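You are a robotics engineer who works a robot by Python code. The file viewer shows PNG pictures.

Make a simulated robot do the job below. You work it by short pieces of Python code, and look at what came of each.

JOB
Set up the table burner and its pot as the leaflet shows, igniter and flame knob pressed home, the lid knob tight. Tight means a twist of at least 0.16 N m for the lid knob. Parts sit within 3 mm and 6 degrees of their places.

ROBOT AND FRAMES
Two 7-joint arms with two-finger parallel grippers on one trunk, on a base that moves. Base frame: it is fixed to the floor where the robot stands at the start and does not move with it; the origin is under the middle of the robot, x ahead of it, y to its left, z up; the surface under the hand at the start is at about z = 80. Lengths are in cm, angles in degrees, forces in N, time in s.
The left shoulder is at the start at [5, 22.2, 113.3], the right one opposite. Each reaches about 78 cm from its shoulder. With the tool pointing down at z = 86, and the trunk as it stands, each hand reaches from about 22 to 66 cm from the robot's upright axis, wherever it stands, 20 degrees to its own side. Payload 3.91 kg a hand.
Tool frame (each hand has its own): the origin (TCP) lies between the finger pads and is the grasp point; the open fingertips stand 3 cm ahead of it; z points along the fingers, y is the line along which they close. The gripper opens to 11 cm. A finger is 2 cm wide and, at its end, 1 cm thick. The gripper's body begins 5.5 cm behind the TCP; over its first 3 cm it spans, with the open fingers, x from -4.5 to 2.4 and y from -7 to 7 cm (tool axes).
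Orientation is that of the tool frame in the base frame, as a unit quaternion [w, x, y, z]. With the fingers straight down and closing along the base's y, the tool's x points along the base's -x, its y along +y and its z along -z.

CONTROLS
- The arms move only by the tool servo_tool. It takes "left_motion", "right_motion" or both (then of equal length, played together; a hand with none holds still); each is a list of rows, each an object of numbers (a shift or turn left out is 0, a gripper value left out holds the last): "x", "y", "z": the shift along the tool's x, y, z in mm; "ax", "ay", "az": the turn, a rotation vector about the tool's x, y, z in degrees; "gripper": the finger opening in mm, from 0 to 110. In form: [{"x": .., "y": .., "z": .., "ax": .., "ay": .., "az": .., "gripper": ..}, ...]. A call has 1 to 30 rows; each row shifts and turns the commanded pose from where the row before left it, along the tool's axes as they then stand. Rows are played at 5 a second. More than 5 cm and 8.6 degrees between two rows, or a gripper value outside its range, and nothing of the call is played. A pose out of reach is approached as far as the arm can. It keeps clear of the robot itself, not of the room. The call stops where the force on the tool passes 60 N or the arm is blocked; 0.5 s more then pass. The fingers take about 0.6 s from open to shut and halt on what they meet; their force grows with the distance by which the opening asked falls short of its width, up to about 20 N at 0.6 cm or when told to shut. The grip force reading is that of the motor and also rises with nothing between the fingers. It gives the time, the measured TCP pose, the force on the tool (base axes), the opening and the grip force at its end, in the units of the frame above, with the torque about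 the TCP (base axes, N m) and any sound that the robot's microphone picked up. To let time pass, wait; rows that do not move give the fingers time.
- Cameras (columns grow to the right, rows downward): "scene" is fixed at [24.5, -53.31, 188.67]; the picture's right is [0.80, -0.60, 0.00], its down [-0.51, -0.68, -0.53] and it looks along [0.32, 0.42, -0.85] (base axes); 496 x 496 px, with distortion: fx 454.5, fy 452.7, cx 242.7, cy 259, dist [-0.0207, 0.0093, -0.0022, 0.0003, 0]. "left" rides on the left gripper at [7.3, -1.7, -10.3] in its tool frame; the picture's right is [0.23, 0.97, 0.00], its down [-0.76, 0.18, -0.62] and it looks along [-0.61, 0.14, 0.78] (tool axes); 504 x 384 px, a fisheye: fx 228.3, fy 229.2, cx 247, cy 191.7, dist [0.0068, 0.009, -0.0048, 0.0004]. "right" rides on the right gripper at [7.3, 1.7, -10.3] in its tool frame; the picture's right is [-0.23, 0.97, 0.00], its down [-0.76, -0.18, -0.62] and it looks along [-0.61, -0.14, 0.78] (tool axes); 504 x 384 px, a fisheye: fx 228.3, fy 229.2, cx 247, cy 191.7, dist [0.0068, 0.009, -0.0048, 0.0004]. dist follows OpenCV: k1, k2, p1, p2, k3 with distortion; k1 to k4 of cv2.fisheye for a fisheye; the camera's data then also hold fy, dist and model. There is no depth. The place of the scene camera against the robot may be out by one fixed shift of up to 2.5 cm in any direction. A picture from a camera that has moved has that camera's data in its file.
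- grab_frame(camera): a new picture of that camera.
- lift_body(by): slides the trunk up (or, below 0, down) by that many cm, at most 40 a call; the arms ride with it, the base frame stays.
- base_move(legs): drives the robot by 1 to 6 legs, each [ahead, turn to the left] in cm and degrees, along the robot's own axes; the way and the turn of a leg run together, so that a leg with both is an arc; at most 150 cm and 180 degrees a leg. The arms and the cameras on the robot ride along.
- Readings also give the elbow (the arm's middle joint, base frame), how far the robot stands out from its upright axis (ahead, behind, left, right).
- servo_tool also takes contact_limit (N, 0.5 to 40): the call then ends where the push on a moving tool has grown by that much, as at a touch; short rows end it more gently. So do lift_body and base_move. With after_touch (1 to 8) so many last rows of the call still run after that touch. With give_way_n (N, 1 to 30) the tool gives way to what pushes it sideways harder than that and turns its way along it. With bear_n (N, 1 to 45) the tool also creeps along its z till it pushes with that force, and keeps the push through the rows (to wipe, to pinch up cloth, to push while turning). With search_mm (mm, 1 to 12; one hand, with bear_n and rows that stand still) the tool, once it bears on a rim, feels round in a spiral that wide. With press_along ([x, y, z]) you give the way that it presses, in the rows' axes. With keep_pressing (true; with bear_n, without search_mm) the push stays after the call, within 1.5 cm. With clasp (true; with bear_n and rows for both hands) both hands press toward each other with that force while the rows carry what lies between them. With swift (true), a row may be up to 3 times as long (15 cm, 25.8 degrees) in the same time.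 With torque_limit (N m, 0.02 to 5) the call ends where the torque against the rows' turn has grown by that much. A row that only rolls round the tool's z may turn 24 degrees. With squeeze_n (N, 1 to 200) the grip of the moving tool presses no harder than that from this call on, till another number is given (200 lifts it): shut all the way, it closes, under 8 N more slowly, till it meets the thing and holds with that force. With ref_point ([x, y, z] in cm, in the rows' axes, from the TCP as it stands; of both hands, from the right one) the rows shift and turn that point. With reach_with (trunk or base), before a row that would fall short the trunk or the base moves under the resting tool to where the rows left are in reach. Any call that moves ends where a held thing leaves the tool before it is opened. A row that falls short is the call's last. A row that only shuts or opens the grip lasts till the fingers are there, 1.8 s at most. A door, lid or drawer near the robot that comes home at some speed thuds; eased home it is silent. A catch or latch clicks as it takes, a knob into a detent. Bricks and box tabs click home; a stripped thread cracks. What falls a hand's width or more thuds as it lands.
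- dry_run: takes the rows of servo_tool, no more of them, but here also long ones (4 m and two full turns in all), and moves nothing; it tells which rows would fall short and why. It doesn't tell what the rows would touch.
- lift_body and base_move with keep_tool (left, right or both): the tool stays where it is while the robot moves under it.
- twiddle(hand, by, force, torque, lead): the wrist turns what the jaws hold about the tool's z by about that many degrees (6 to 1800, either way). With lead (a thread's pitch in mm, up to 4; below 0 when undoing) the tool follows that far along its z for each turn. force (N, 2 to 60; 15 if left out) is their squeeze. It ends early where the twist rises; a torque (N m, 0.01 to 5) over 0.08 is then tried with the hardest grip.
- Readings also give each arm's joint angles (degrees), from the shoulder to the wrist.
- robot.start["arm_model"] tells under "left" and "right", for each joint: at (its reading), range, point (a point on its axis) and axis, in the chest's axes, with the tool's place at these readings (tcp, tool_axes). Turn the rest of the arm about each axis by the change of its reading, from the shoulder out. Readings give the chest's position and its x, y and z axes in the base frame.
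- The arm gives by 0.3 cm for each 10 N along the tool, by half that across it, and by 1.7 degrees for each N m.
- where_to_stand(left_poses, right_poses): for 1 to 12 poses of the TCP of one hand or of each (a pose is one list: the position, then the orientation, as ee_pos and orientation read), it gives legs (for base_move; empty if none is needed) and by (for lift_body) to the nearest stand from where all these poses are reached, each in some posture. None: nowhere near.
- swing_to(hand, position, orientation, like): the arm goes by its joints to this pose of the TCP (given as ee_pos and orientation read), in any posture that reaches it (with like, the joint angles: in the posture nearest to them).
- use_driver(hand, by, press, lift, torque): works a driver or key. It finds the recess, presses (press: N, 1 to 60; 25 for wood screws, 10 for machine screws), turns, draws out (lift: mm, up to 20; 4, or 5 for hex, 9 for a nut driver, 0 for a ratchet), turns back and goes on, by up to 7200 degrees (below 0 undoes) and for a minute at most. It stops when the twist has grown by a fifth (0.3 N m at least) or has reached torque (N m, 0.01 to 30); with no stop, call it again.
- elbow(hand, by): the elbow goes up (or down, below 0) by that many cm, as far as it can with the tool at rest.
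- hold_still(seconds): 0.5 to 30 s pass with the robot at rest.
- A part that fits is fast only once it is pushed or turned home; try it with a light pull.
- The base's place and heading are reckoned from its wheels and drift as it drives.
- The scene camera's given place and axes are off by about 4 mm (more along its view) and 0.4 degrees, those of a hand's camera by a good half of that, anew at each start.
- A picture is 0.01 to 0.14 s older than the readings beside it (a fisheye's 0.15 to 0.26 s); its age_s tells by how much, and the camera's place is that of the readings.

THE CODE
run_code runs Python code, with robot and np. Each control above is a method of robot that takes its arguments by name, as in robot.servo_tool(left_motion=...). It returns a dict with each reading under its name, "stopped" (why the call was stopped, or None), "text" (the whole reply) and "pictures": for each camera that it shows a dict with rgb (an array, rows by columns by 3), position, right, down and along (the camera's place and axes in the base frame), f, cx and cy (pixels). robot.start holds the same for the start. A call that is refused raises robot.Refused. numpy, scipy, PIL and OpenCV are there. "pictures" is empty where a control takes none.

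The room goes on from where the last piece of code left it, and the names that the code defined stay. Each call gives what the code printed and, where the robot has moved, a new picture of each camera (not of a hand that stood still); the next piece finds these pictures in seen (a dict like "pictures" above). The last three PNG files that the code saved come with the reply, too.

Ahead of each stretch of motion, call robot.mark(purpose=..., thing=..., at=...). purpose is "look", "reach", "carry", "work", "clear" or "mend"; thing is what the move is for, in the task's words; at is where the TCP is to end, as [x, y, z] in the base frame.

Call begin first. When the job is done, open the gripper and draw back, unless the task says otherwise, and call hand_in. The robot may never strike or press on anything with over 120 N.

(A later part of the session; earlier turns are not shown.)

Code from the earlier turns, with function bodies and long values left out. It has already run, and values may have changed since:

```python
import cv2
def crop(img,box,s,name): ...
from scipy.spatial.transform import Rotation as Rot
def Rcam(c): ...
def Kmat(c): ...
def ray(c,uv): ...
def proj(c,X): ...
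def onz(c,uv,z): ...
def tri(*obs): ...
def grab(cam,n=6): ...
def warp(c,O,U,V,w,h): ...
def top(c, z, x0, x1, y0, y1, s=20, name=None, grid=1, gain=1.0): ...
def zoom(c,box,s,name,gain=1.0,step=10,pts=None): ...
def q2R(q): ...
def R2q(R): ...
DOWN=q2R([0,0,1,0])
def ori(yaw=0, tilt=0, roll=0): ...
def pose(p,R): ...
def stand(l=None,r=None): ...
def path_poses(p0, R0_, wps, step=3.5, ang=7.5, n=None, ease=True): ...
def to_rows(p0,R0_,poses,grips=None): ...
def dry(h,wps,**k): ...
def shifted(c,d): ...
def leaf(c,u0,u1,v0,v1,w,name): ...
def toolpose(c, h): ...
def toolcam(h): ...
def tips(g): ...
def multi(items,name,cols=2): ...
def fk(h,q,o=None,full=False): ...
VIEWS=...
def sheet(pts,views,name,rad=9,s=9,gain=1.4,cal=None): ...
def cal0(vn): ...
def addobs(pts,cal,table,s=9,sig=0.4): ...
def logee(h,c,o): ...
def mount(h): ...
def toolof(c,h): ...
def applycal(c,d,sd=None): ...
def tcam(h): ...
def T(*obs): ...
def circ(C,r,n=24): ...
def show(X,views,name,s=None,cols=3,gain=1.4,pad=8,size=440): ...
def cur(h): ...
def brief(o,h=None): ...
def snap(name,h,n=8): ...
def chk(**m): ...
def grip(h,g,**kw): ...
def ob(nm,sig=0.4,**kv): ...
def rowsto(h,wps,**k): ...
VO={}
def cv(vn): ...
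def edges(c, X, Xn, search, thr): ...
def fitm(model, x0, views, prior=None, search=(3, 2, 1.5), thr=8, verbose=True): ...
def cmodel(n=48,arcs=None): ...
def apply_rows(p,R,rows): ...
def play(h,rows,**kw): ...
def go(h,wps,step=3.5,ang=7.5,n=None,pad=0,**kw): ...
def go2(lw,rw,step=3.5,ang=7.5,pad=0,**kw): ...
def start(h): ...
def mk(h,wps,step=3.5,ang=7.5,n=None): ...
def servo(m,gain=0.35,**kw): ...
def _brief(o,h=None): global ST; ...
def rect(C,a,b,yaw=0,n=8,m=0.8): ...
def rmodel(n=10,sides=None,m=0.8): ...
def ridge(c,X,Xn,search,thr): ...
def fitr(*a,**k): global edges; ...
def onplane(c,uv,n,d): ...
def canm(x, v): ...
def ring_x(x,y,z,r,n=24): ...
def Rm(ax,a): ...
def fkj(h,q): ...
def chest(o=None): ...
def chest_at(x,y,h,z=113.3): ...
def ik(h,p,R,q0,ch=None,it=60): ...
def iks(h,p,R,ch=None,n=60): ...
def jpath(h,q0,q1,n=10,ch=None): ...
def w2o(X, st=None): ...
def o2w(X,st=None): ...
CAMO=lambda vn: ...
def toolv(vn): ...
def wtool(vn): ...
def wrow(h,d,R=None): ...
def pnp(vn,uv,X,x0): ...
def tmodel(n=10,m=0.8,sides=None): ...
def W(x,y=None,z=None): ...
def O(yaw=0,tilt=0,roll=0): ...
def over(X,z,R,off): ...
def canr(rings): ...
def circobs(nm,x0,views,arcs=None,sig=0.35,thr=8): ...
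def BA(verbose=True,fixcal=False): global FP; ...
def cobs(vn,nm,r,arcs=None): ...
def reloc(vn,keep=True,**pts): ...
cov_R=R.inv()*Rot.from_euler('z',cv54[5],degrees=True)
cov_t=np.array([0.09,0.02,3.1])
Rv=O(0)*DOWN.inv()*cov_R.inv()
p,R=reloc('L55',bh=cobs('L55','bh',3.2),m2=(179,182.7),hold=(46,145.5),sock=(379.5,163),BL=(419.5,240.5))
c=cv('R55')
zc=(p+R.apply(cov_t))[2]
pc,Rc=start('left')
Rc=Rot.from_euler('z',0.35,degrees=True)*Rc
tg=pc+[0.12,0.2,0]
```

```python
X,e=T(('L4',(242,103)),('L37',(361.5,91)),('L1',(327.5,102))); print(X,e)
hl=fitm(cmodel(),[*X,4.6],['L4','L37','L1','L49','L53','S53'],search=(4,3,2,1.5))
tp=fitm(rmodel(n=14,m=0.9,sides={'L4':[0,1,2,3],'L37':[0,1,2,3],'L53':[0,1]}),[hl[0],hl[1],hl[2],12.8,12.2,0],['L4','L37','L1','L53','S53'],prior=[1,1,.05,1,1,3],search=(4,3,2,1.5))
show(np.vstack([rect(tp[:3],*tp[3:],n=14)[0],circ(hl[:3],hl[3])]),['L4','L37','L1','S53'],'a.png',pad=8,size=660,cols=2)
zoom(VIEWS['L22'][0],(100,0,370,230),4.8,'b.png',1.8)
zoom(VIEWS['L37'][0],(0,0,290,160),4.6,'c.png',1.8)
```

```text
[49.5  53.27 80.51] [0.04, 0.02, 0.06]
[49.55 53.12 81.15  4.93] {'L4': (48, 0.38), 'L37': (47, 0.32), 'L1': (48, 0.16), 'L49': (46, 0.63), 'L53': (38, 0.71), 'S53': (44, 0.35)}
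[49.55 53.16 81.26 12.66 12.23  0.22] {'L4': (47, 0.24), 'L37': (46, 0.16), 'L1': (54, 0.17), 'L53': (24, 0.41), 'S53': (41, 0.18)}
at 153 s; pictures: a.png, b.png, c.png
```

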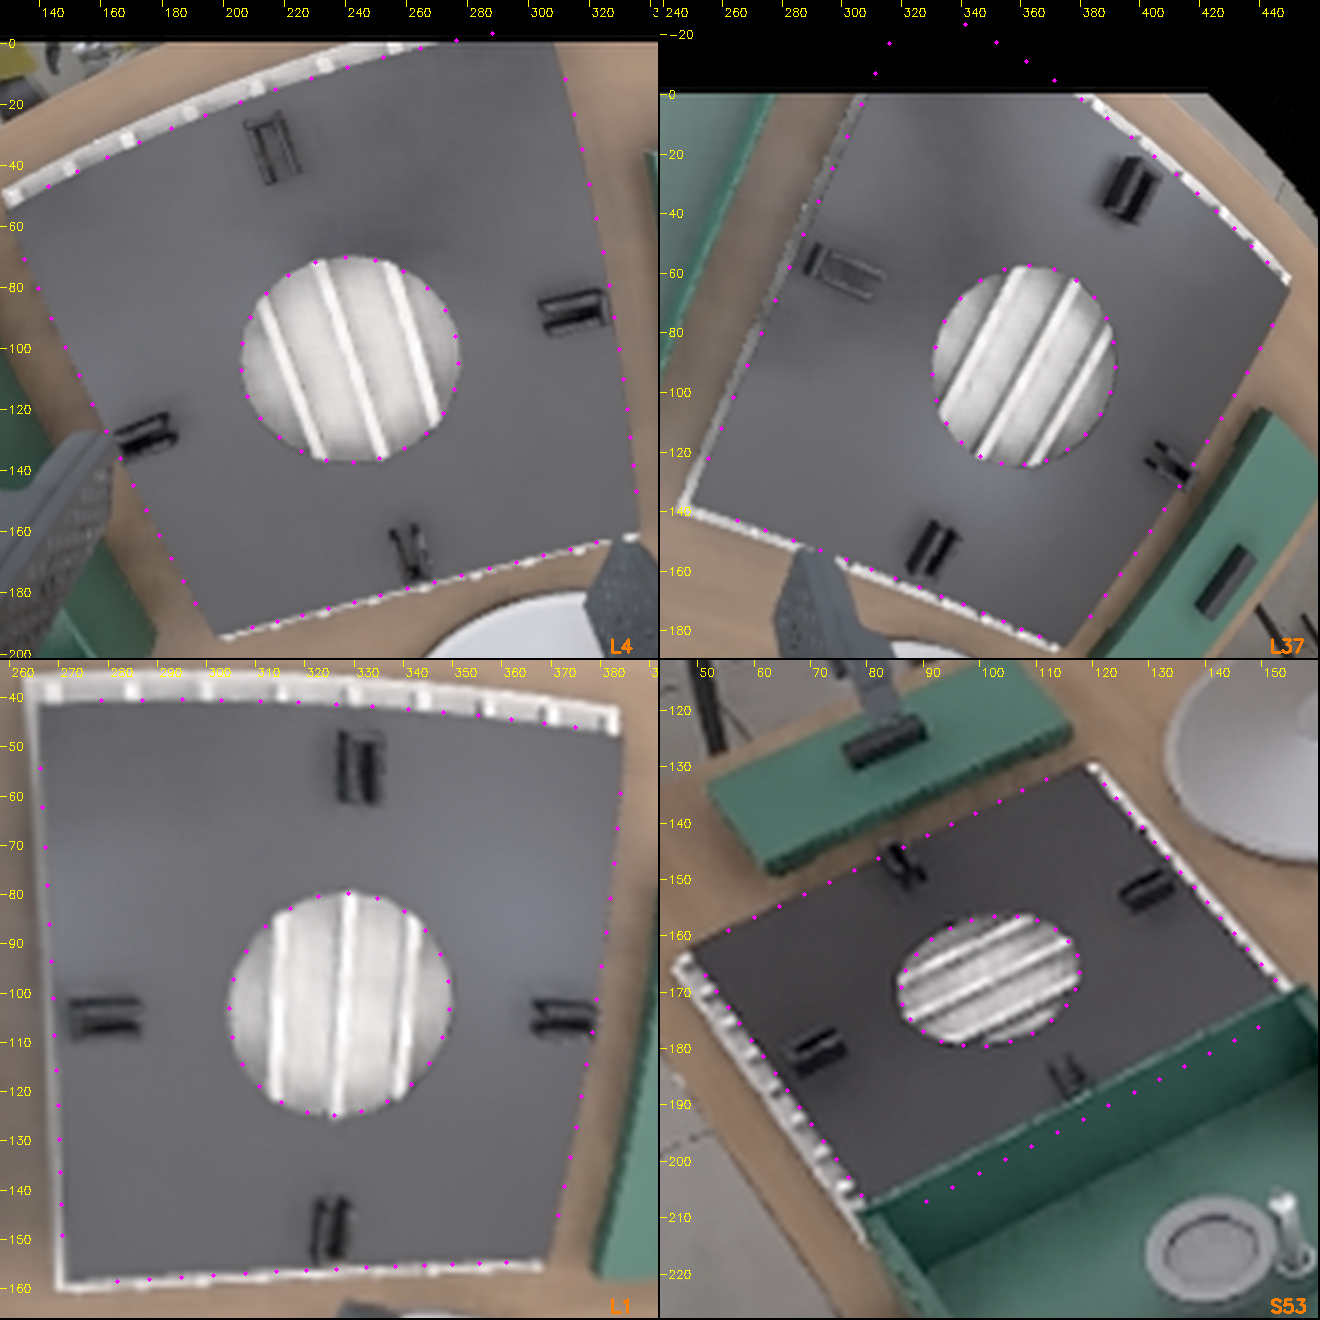

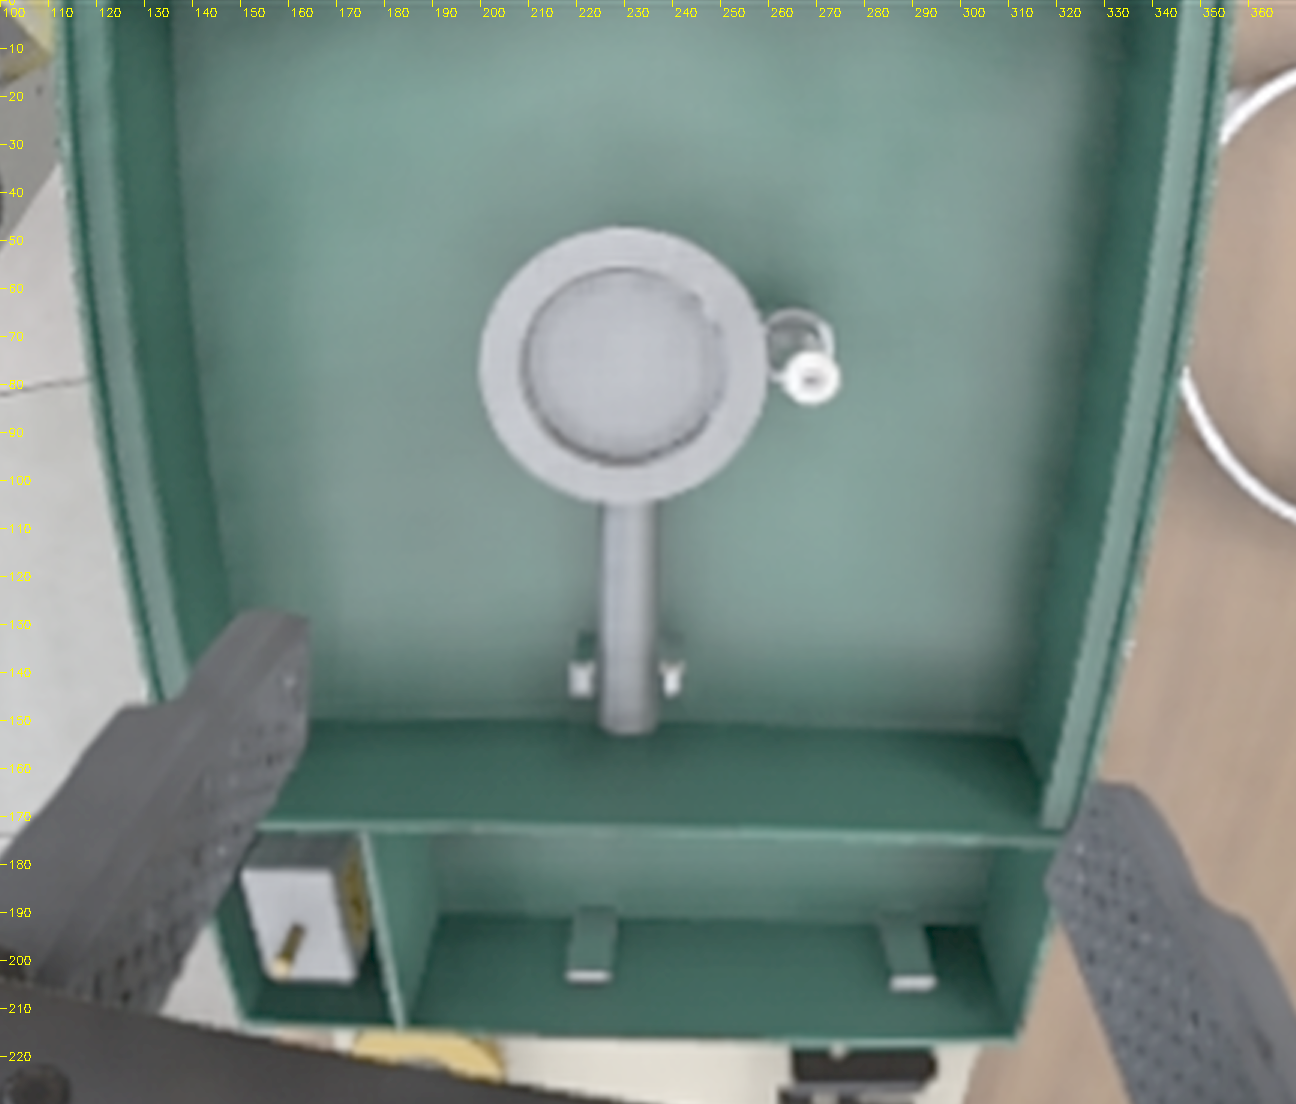

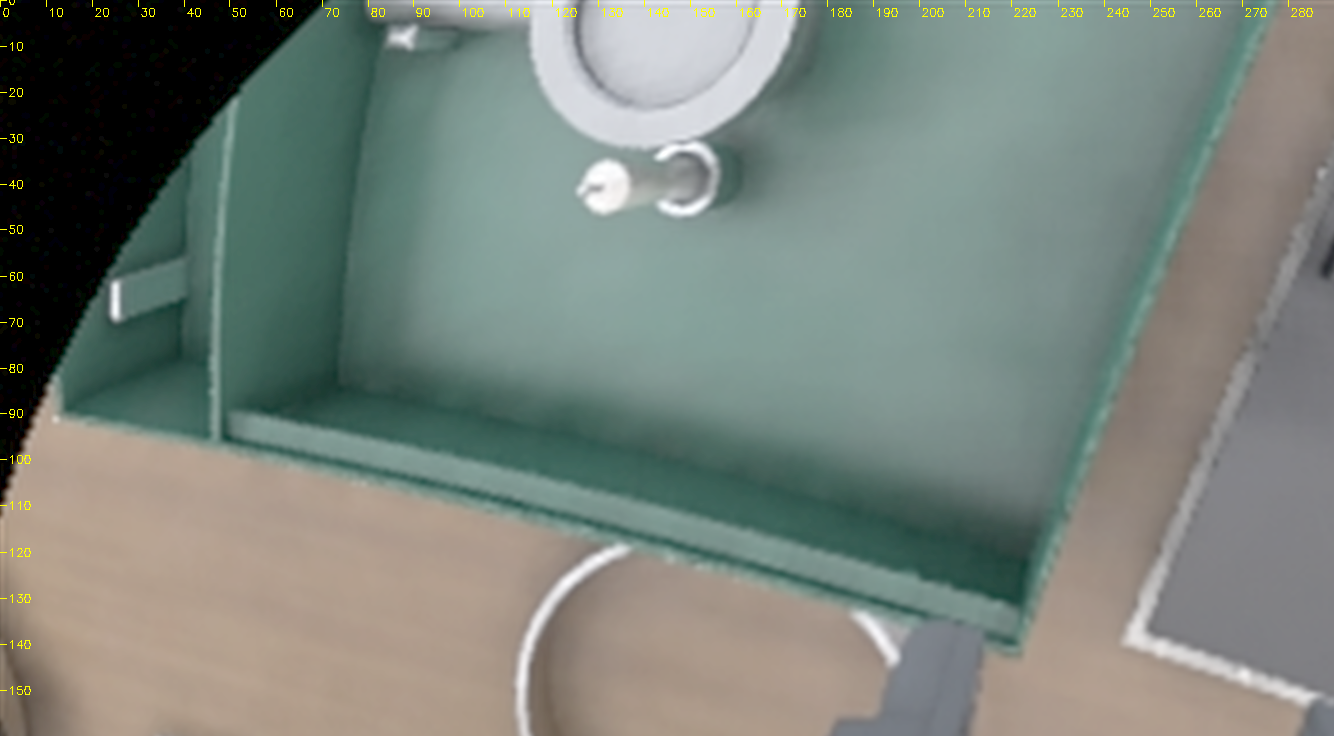

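```python
multi([(VIEWS['L54'][0],(70,50,180,130),6,1.7,None),(VIEWS['L53'][0],(100,40,190,110),7,1.7,None),(VIEWS['L53'][0],(130,160,190,210),10,1.7,None),(VIEWS['L37'][0],(270,30,330,85),9,1.7,None)],'a.png')
for v,uv in (('L54',[(148.5,85),(150,85),(158.5,85)]),('L53',[(162.5,90),(164,90),(169.5,90)])):
    for z in (81.3,81.0,80.7,80.0): print(v,z,onz(cv(v),uv,z)[:,1].round(2))
for z in (81.3,81.0,80.0): print(onz(cv('L37'),[(271,83.5),(275,85)],z)[:,1].round(2), onz(cv('L4'),[(322,60)],z).round(2))
```

```text
L54 81.3 [65.35 65.45 66.01]
L54 81.0 [65.23 65.33 65.91]
L54 80.7 [65.11 65.22 65.81]
L54 80.0 [64.85 64.96 65.58]
L53 81.3 [65.38 65.5  65.96]
L53 81.0 [65.28 65.41 65.88]
L53 80.7 [65.19 65.32 65.8 ]
L53 80.0 [64.97 65.11 65.6 ]
[40.92 41.47] [45.98 65.27 81.3 ]
[40.97 41.53] [46.03 65.35 81.  ]
[41.15 41.72] [46.2  65.65 80.  ]
at 153 s; pictures: a.png
```

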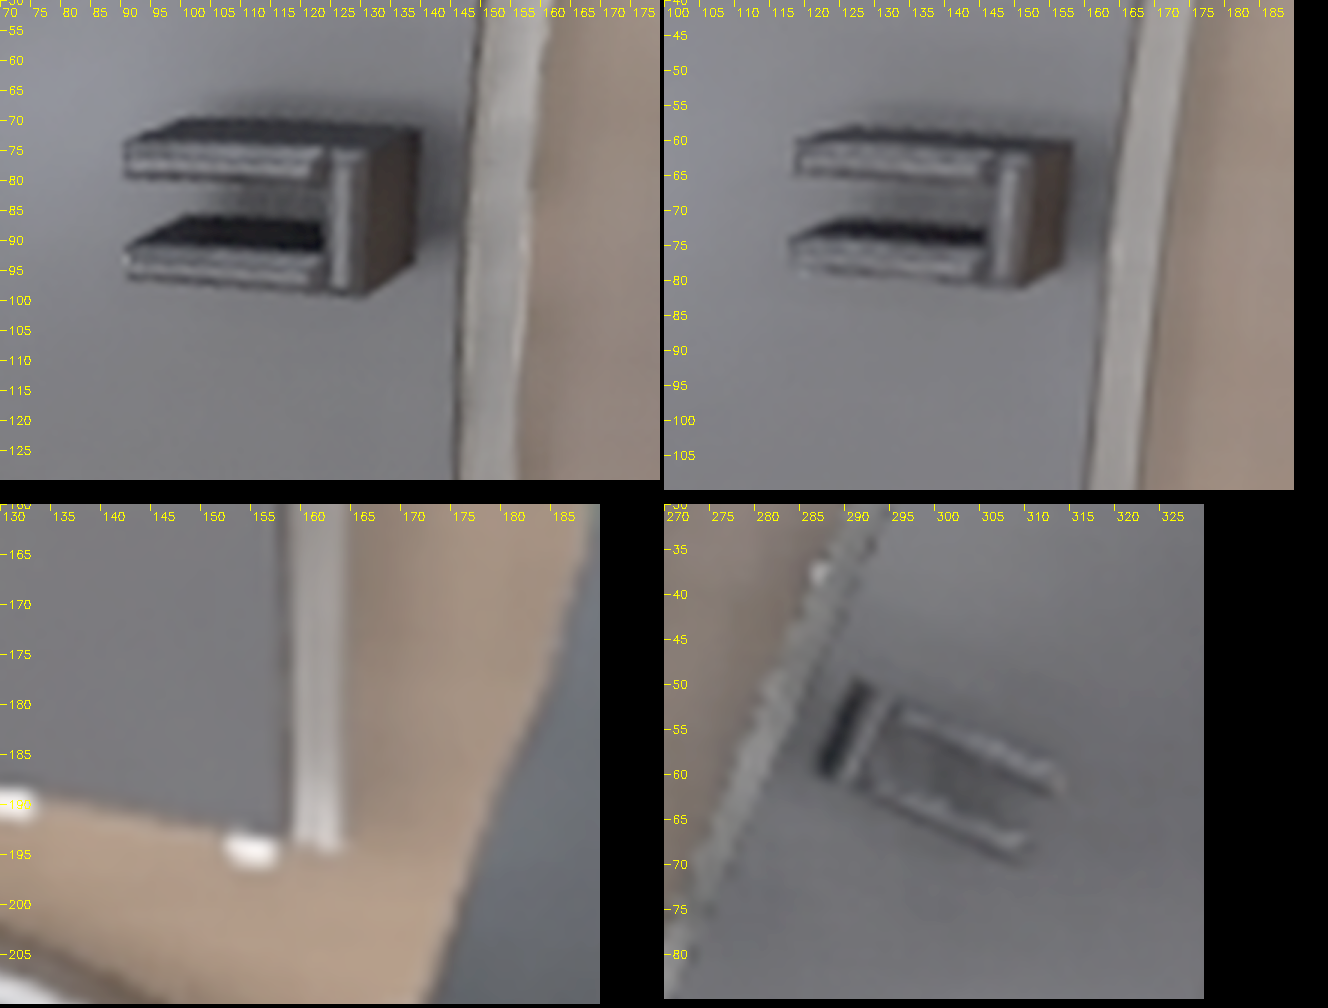

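```python
robot.mark(purpose='clear',thing='can cover',at=[51.4,8.3,96])
o=play('left',[{'gripper':30}])
robot.mark(purpose='reach',thing='top plate',at=[49.1,61.8,84])
p,R=start('left')
o=go('left',[(p+[0,0,4],R,40),(W(51,30,99),O(0),82),(W(49.55,61.7,95),O(0),82),(W(49.55,61.7,88),O(0),82)],pad=1)
snap('L57','left'); snap('R57','right'); snap('S57','scene')
h57=fitm(cmodel(arcs={'L57':(90,300)}),hl,['L57'],prior=[1,1,1,.005],search=(6,4,2,1.5))
t57=fitm(rmodel(n=14,m=0.6,sides={'L57':[0,1]}),tp,['L57'],prior=[1,1,.01,.001,.001,3],search=(4,3,2,1.5))
show(np.vstack([rect(t57[:3],*t57[3:],n=14)[0][:28],circ(h57[:3],h57[3])]),['L57'],'a.png',pad=8,size=1000)
zoom(VIEWS['S57'][0],(110,200,240,310),7,'b.png',1.5)
```

```text
t=153.7
 left p=[51.5, 8.49, 91.48] F=[-0.5, -0.1, 0.7] M=[-0.01, 0.0, 0.03] gap=3.05 gf=0.0 q=[90.6, 6.7, -96.2, 83.2, 91.1, -83.9, 94.0]
  cam left [51.69  8.47 91.52] [ 0.005  0.    -1.   ] 0.3
   err vs cmd [0.24 0.17 0.04] [ 0.14 -0.14 -0.02]
t=158.4
 left p=[48.86, 61.68, 88.34] F=[0.3, -0.4, -0.3] M=[0.01, -0.01, -0.01] gap=8.22 gf=0.0 q=[91.1, 108.8, -103.4, 121.7, 83.1, -80.0, 31.2]
  cam left [48.75 61.64 88.44] [-0.001  0.003 -1.   ] 0.5
   err vs cmd [-0.34 -0.11  0.44] [0.2  0.07 0.22]
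[49.63 53.17 81.64  4.93] {'L57': (48, 0.14)}
[49.55 53.12 81.26 12.66 12.23  0.34] {'L57': (13, 0.21)}
at 158 s; pictures: scene, left, a.png, b.png
```

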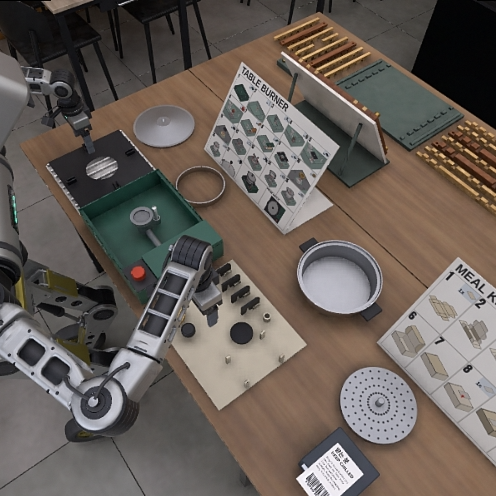

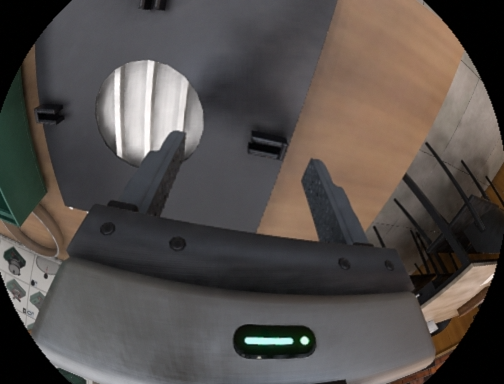

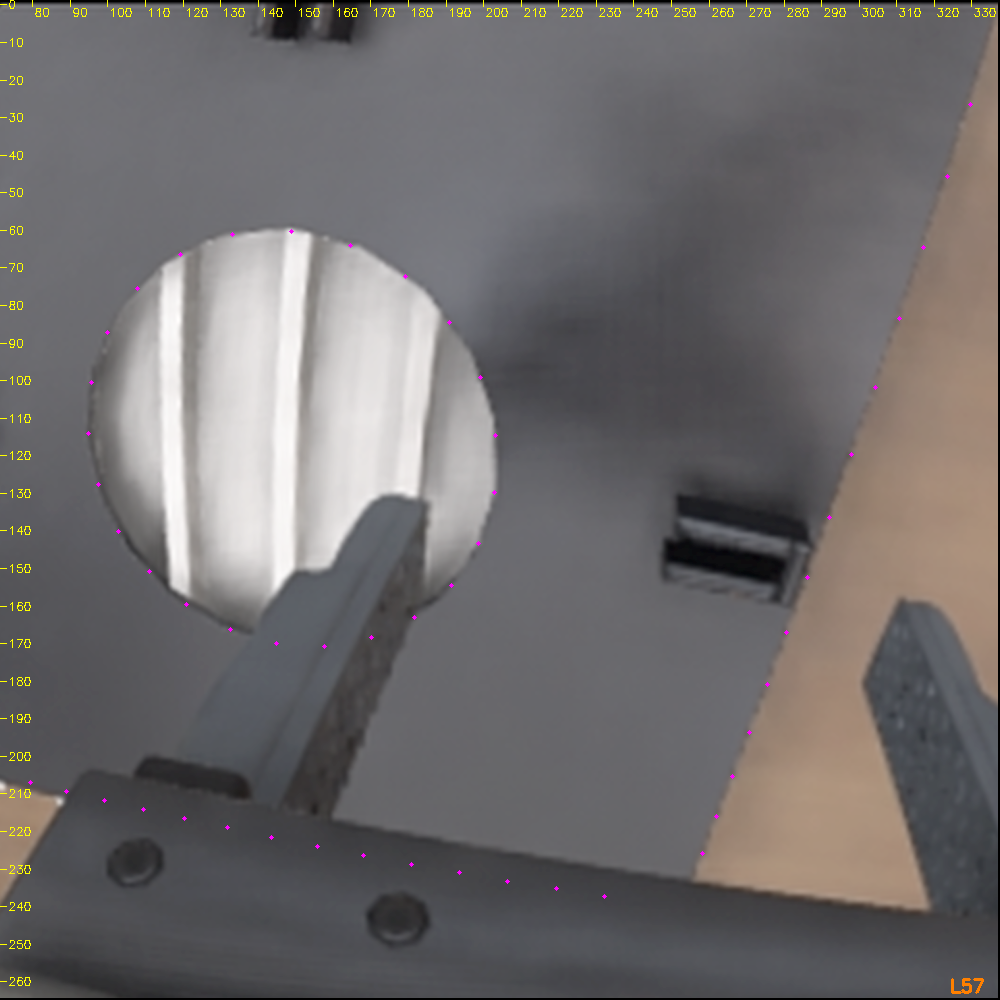

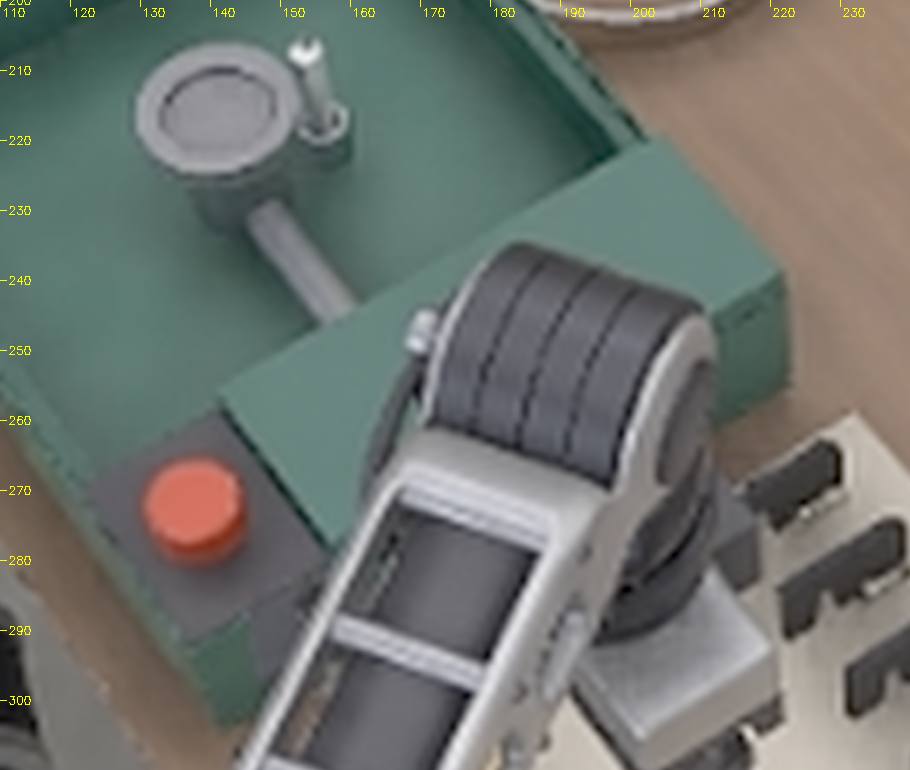

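```python
hj=fitm(cmodel(arcs={'L57':(90,300)}),hl,['L4','L37','L1','L57','L53','L54'],search=(4,3,2,1.5))
o=go('left',[(W(49.6,61.7,85.6),O(0.25),82),(W(49.6,61.7,84.05),O(0.25),82)],step=0.6,contact_limit=4)
snap('L58','left')
h58=fitm(cmodel(arcs={'L58':(120,300)}),[*hj[:3],hj[3]],['L58'],prior=[1,1,1,.001],search=(6,4,2,1.5))
p,R=wtool('L58'); print(R.inv().apply(h58[:3]-p))
show(circ(h58[:3],h58[3]),['L58'],'a.png',pad=10,size=700); zoom(VIEWS['L58'][0],(160,90,350,230),6,'b.png',1.5)
```

```text
[49.62 53.09 81.23  4.91] {'L4': (48, 0.64), 'L37': (47, 0.19), 'L1': (48, 0.27), 'L57': (45, 0.46), 'L53': (37, 0.66), 'L54': (21, 0.82)}
t=160.5
 left p=[48.94, 61.94, 83.99] F=[-0.1, -0.1, -0.6] M=[0.03, 0.0, 0.01] gap=8.22 gf=0.0 q=[87.2, 105.9, -109.2, 118.5, 79.8, -70.7, 31.7]
  cam left [48.89 61.95 84.15] [-0.003  0.002 -1.   ] 0.3
   err vs cmd [-0.24  0.2   0.1 ] [ 0.1   0.17 -0.15]
[49.51 53.14 81.54  4.91] {'L58': (47, 0.33)}
[-0.14464339 -8.7661472   2.58887327]
at 160 s; pictures: scene, left, a.png, b.png
```

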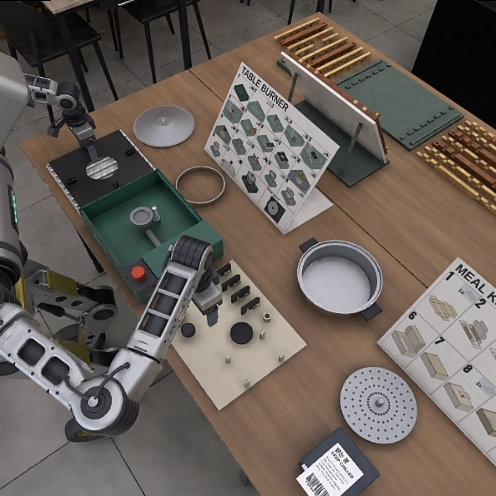

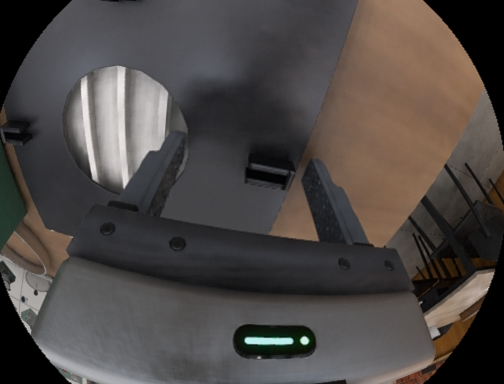

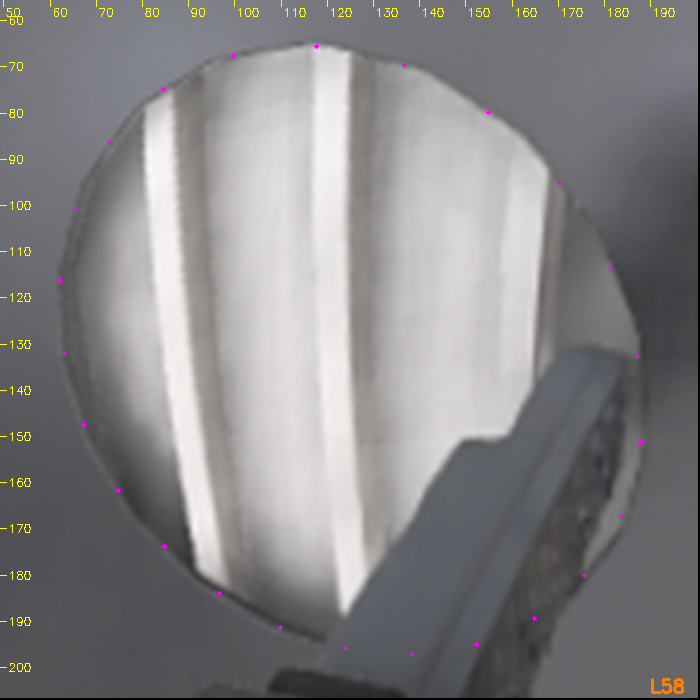

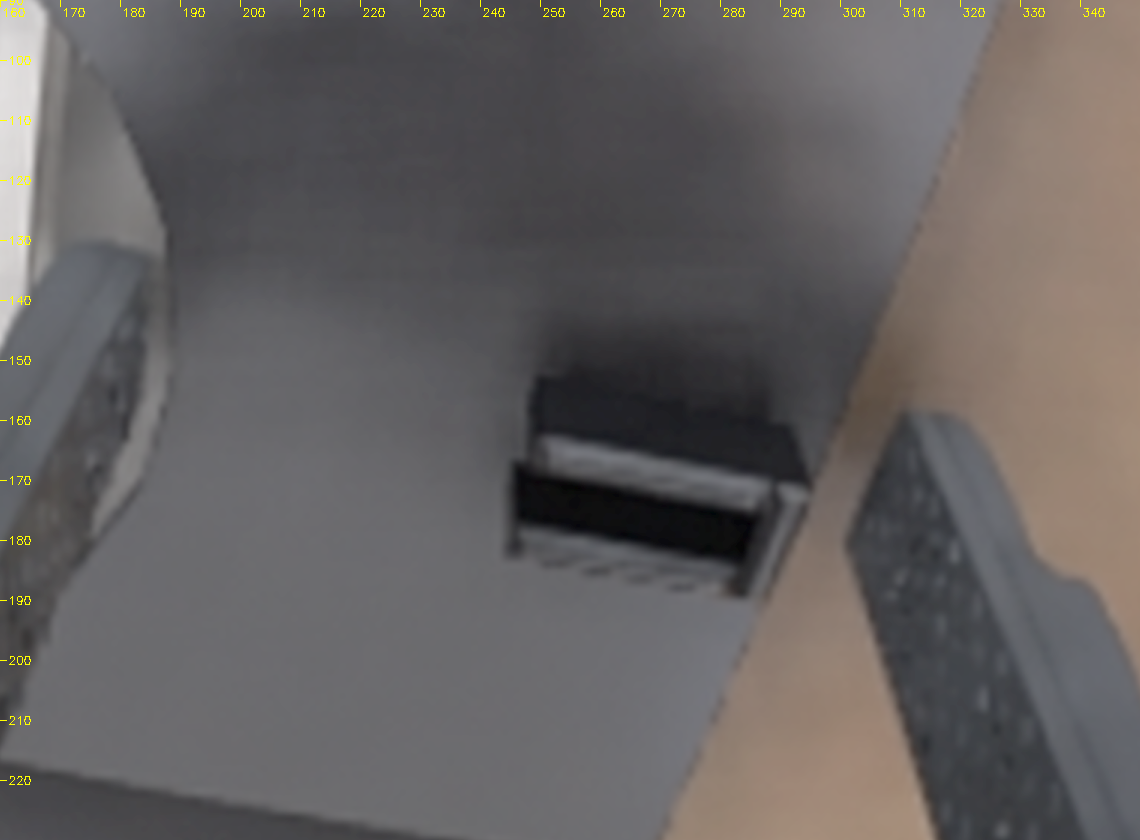

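```python
o=play('left',[wrow('left',[0.07,-0.1,-0.08])]*2+[{'gripper':0}])
snap('L59','left')
robot.mark(purpose='carry',thing='top plate',at=[48.2,33.4,90.3])
p,R=start('left')
o=go('left',[(p+[0,0,1.5],R)],step=0.5,pad=4)
snap('L60','left'); snap('S60','scene')
multi([(VIEWS['L59'][0],(0,0,370,240),1.85,1.5,None),(VIEWS['L60'][0],(0,0,370,240),1.85,1.5,None)],'a.png')
```

```text
t=162.2
 left p=[49.06, 61.7, 83.7] F=[-0.6, 0.5, -0.2] M=[-0.02, 0.0, -0.02] gap=7.19 gf=19.9 q=[87.0, 105.2, -109.5, 118.3, 79.6, -70.3, 32.4]
  cam left [49.2  61.68 83.73] [-0.003  0.003 -1.   ] 0.4
   err vs cmd [ 0.02  0.07 -0.2 ] [ 0.13  0.12 -0.07]
t=164.6
 left p=[49.07, 61.69, 85.24] F=[-0.8, 0.2, -4.8] M=[0.35, -0.02, -0.03] gap=7.19 gf=19.6 q=[89.9, 106.9, -108.4, 119.6, 80.7, -73.9, 31.7]
  cam left [49.11 61.69 85.26] [-0.001 -0.001 -1.   ] 0.3
   err vs cmd [-0.08  0.05 -0.1 ] [-0.13 -0.07 -0.11]
at 165 s; pictures: scene, left, a.png
```

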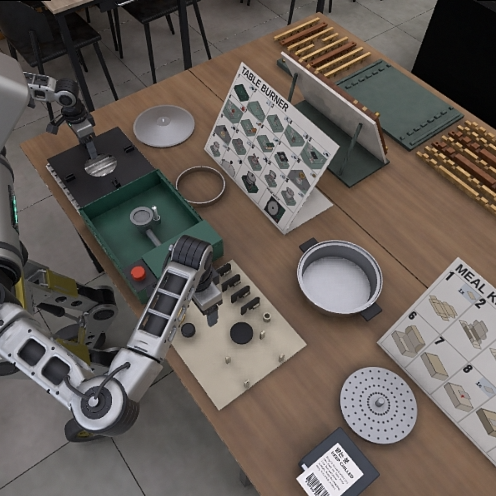

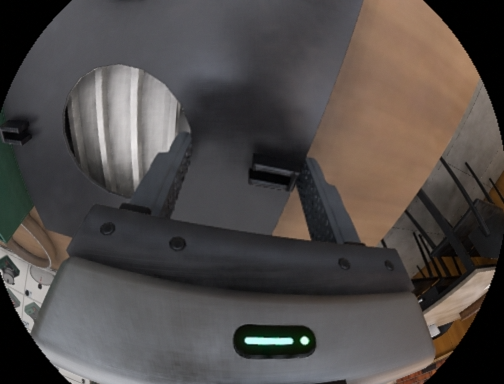

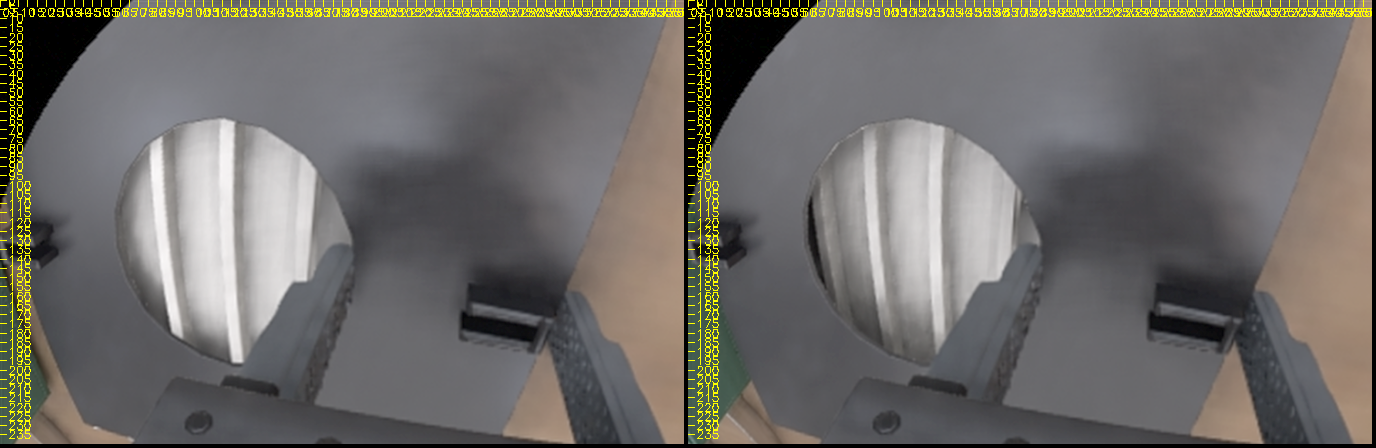

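```python
big=fitr(rmodel(m=0.85,n=16),[48.55,24.75,87.0,13.0,12.5,0],['R0','R1','S22','L22','L1','L0','R21','S'],prior=[1,1,1,1,1,3],thr=5,search=(2,1.5,1))
h59=fitm(cmodel(arcs={'L59':(120,300)}),[49.55,53.15,81.35,4.93],['L59'],prior=[1,1,1,.001],search=(6,4,2,1.5))
h60=fitm(cmodel(arcs={'L60':(120,300)}),[49.55,53.15,82.9,4.93],['L60'],prior=[1,1,1,.001],search=(6,4,2,1.5))
for v,hh in (('L59',h59),('L60',h60)):
    p,R=wtool(v); print(R.inv().apply(hh[:3]-p))
    tt=fitm(rmodel(n=14,m=0.6,sides={v:[1]}),[hh[0],hh[1],hh[2],12.66,12.23,0.3],[v],prior=[.001,1,.01,.001,.001,3],search=(4,3,2,1.5)); print('rel yaw',np.degrees((R.inv()*Rot.from_euler('z',tt[5],degrees=True)*DOWN).as_rotvec()))
show(rect(big[:3],*big[3:],n=16)[0],['L1','R0'],'a.png',gain=1.6,size=680)
```

```text
[48.54 24.8  86.98 13.1  12.48  0.12] {'R0': (47, 0.26), 'R1': (34, 0.22), 'S22': (34, 0.46), 'L22': (40, 0.16), 'L1': (32, 0.45), 'L0': (38, 0.26), 'R21': (45, 0.26), 'S': (35, 0.3)}
[49.74 53.06 81.29  4.93] {'L59': (48, 0.35)}
[49.73 52.98 82.51  4.93] {'L60': (47, 0.25)}
[-0.05856004 -8.58412173  2.41534707]
[49.74 52.97 81.29 12.66 12.23  0.52] {'L59': (11, 0.1)}
rel yaw [ 0.16363991 -0.17439097 -0.39174993]
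[-0.14548753 -8.659782    2.75280334]
[49.73 53.1  82.51 12.66 12.23  0.21] {'L60': (12, 0.18)}
rel yaw [-0.05141596 -0.03502564 -0.14085081]
at 165 s; pictures: a.png
```

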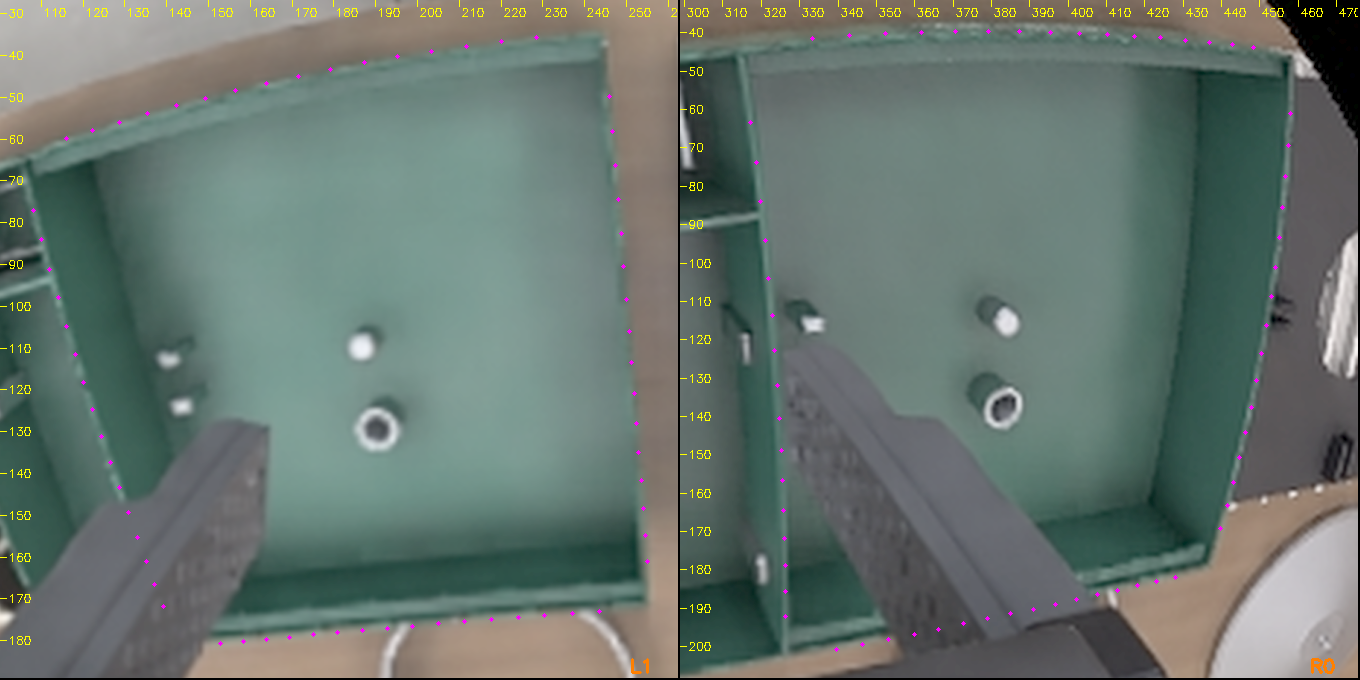

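```python
def shift(va,vb,box,up=8,rad=4):
    x0,y0,x1,y1=box; A_=zoom(VIEWS[va][0],box,up,None,1,0).astype(np.float32).mean(2); B_=zoom(VIEWS[vb][0],(x0-rad,y0-rad,x1+rad,y1+rad),up,None,1,0).astype(np.float32).mean(2)
    r=cv2.matchTemplate(B_,A_,cv2.TM_CCOEFF_NORMED); _,mx,_,loc=cv2.minMaxLoc(r); return np.array(loc)/up-rad,round(mx,2)
tc=tcam('left')
def sag(va,vb):
  for nm,box,zt in (('holder+y',(246,150,292,188),1.9),('holder-y',(6,116,36,146),1.9),('holeNear',(100,58,150,74),2.42),('holeFar',(58,100,72,150),2.42),('front holder',(110,0,145,6),1.9)):
    d,mx=shift(va,vb,box); uv=np.array([(box[0]+box[2])/2,(box[1]+box[3])/2]); X=onplane(tc,uv,[0,0,1],zt)[0]; J=(proj(tc,X+[0,0,0.1])-proj(tc,X))/0.1
    print(nm,X.round(1),d,mx,'dz',round(float(d@J/(J@J)),2),'J',J.round(1))
sag('L59','L60')
multi([(VIEWS[v][0],b,7,1.5,None) for b in ((150,100,230,190),(240,130,330,220)) for v in ('L59','L60')],'a.png')
```

```text
holder+y [0.1 1.4 1.9] [0. 0.] 0.99 dz 0.0 J [-1.4 -8.7]
holder-y [ -0.1 -18.    1.9] [ 0.    -0.125] 0.96 dz 0.01 J [ 8.1 -5.8]
holeNear [ 4.8 -8.2  2.4] [4.  0.5] 0.62 dz 0.43 J [ 7.9 -2.9]
holeFar [  0.5 -13.2   2.4] [ 2.    -2.625] 0.82 dz 0.31 J [ 8.1 -5.9]
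front holder [ 8.4 -8.1  1.9] [-2.25  0.  ] 0.96 dz -0.25 J [8.7 1.5]
at 165 s; pictures: a.png
```

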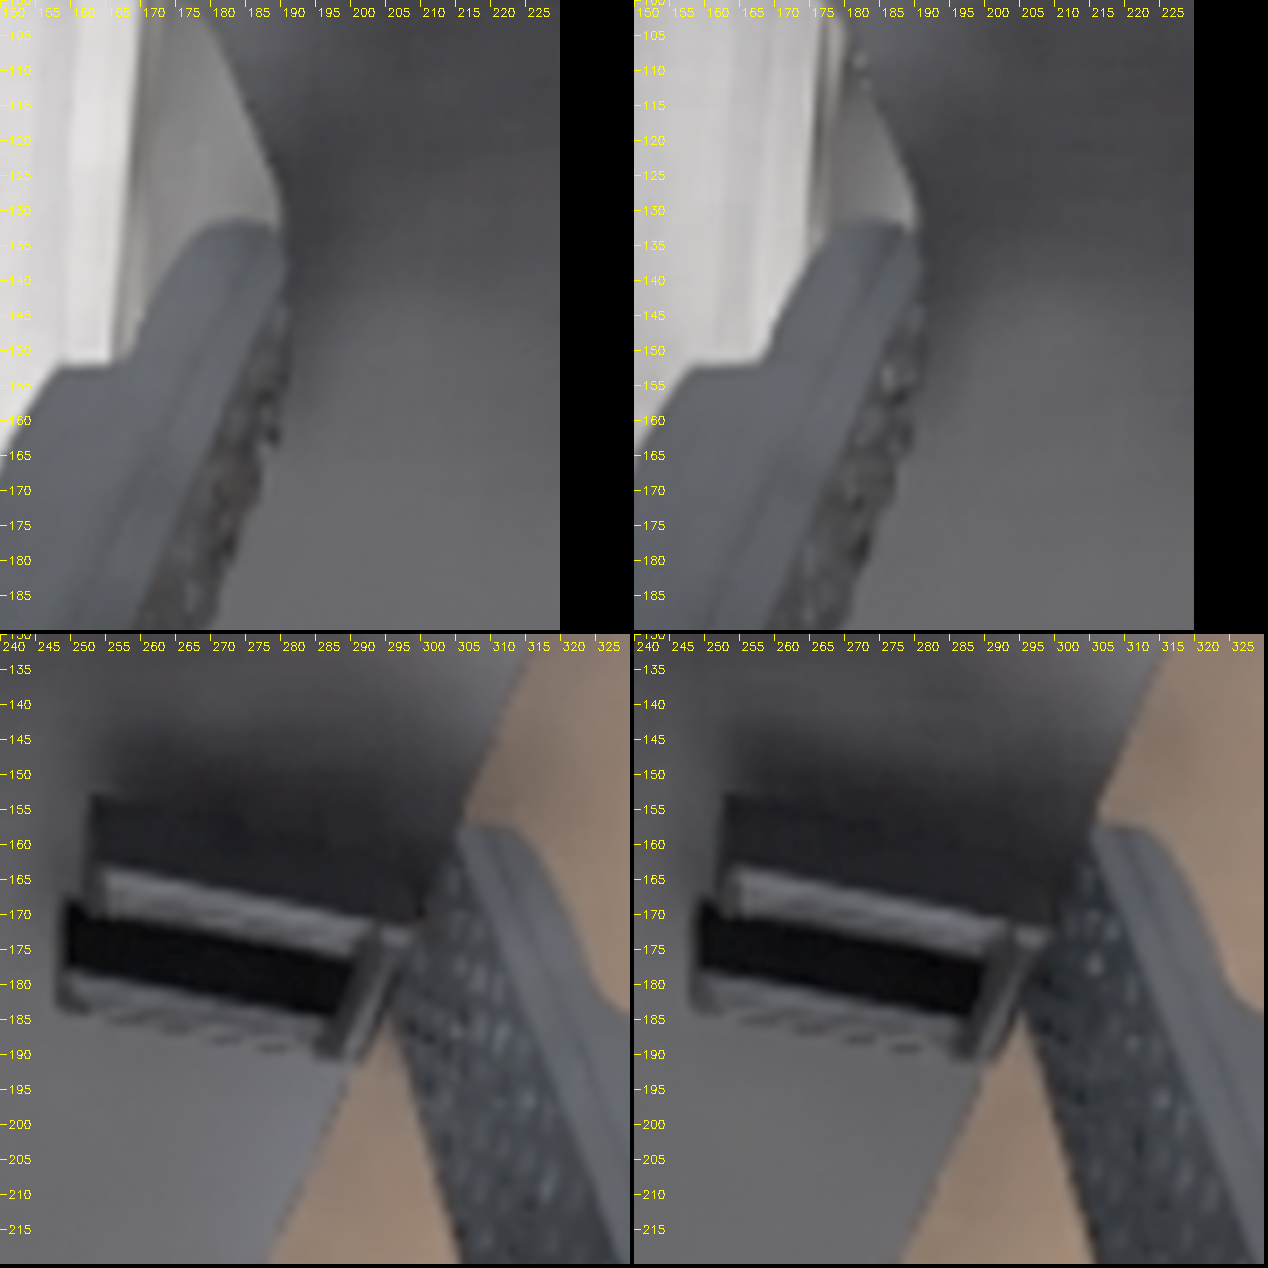

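```python
pl_t=np.array([-0.08,-8.6,2.5]); Rq=O(-0.15)
tg=W(48.54,24.8,93.0)-Rq.apply(pl_t)*[1,1,0]
p,R=start('left')
o=go('left',[(p+[0,0,6],R),(W(49.3,58,95),O(0)),(W(48.6,38,95.5),Rq),(tg,Rq)],step=2.5,pad=1)
snap('L61','left'); snap('R61','right'); snap('S61','scene'); VO['R61']=VO['R55']
zoom(VIEWS['L61'][0],(0,0,400,240),3.3,'a.png',1.5); zoom(VIEWS['S61'][0],(60,140,240,310),6,'b.png',1.5); zoom(VIEWS['R61'][0],(380,0,504,210),5,'c.png',1.6)
```

```text
t=169.1
 left p=[48.34, 33.42, 93.01] F=[0.1, 0.4, -3.4] M=[0.37, -0.01, 0.03] gap=7.19 gf=19.7 q=[86.4, 57.4, -89.7, 130.5, 86.7, -89.1, 90.7]
  cam left [48.22 33.39 93.06] [ 0.001 -0.004 -1.   ] 0.4
   err vs cmd [ 0.09 -0.05  0.06] [-0.22 -0.06  0.32]
at 169 s; pictures: scene, left, a.png, b.png, c.png
```

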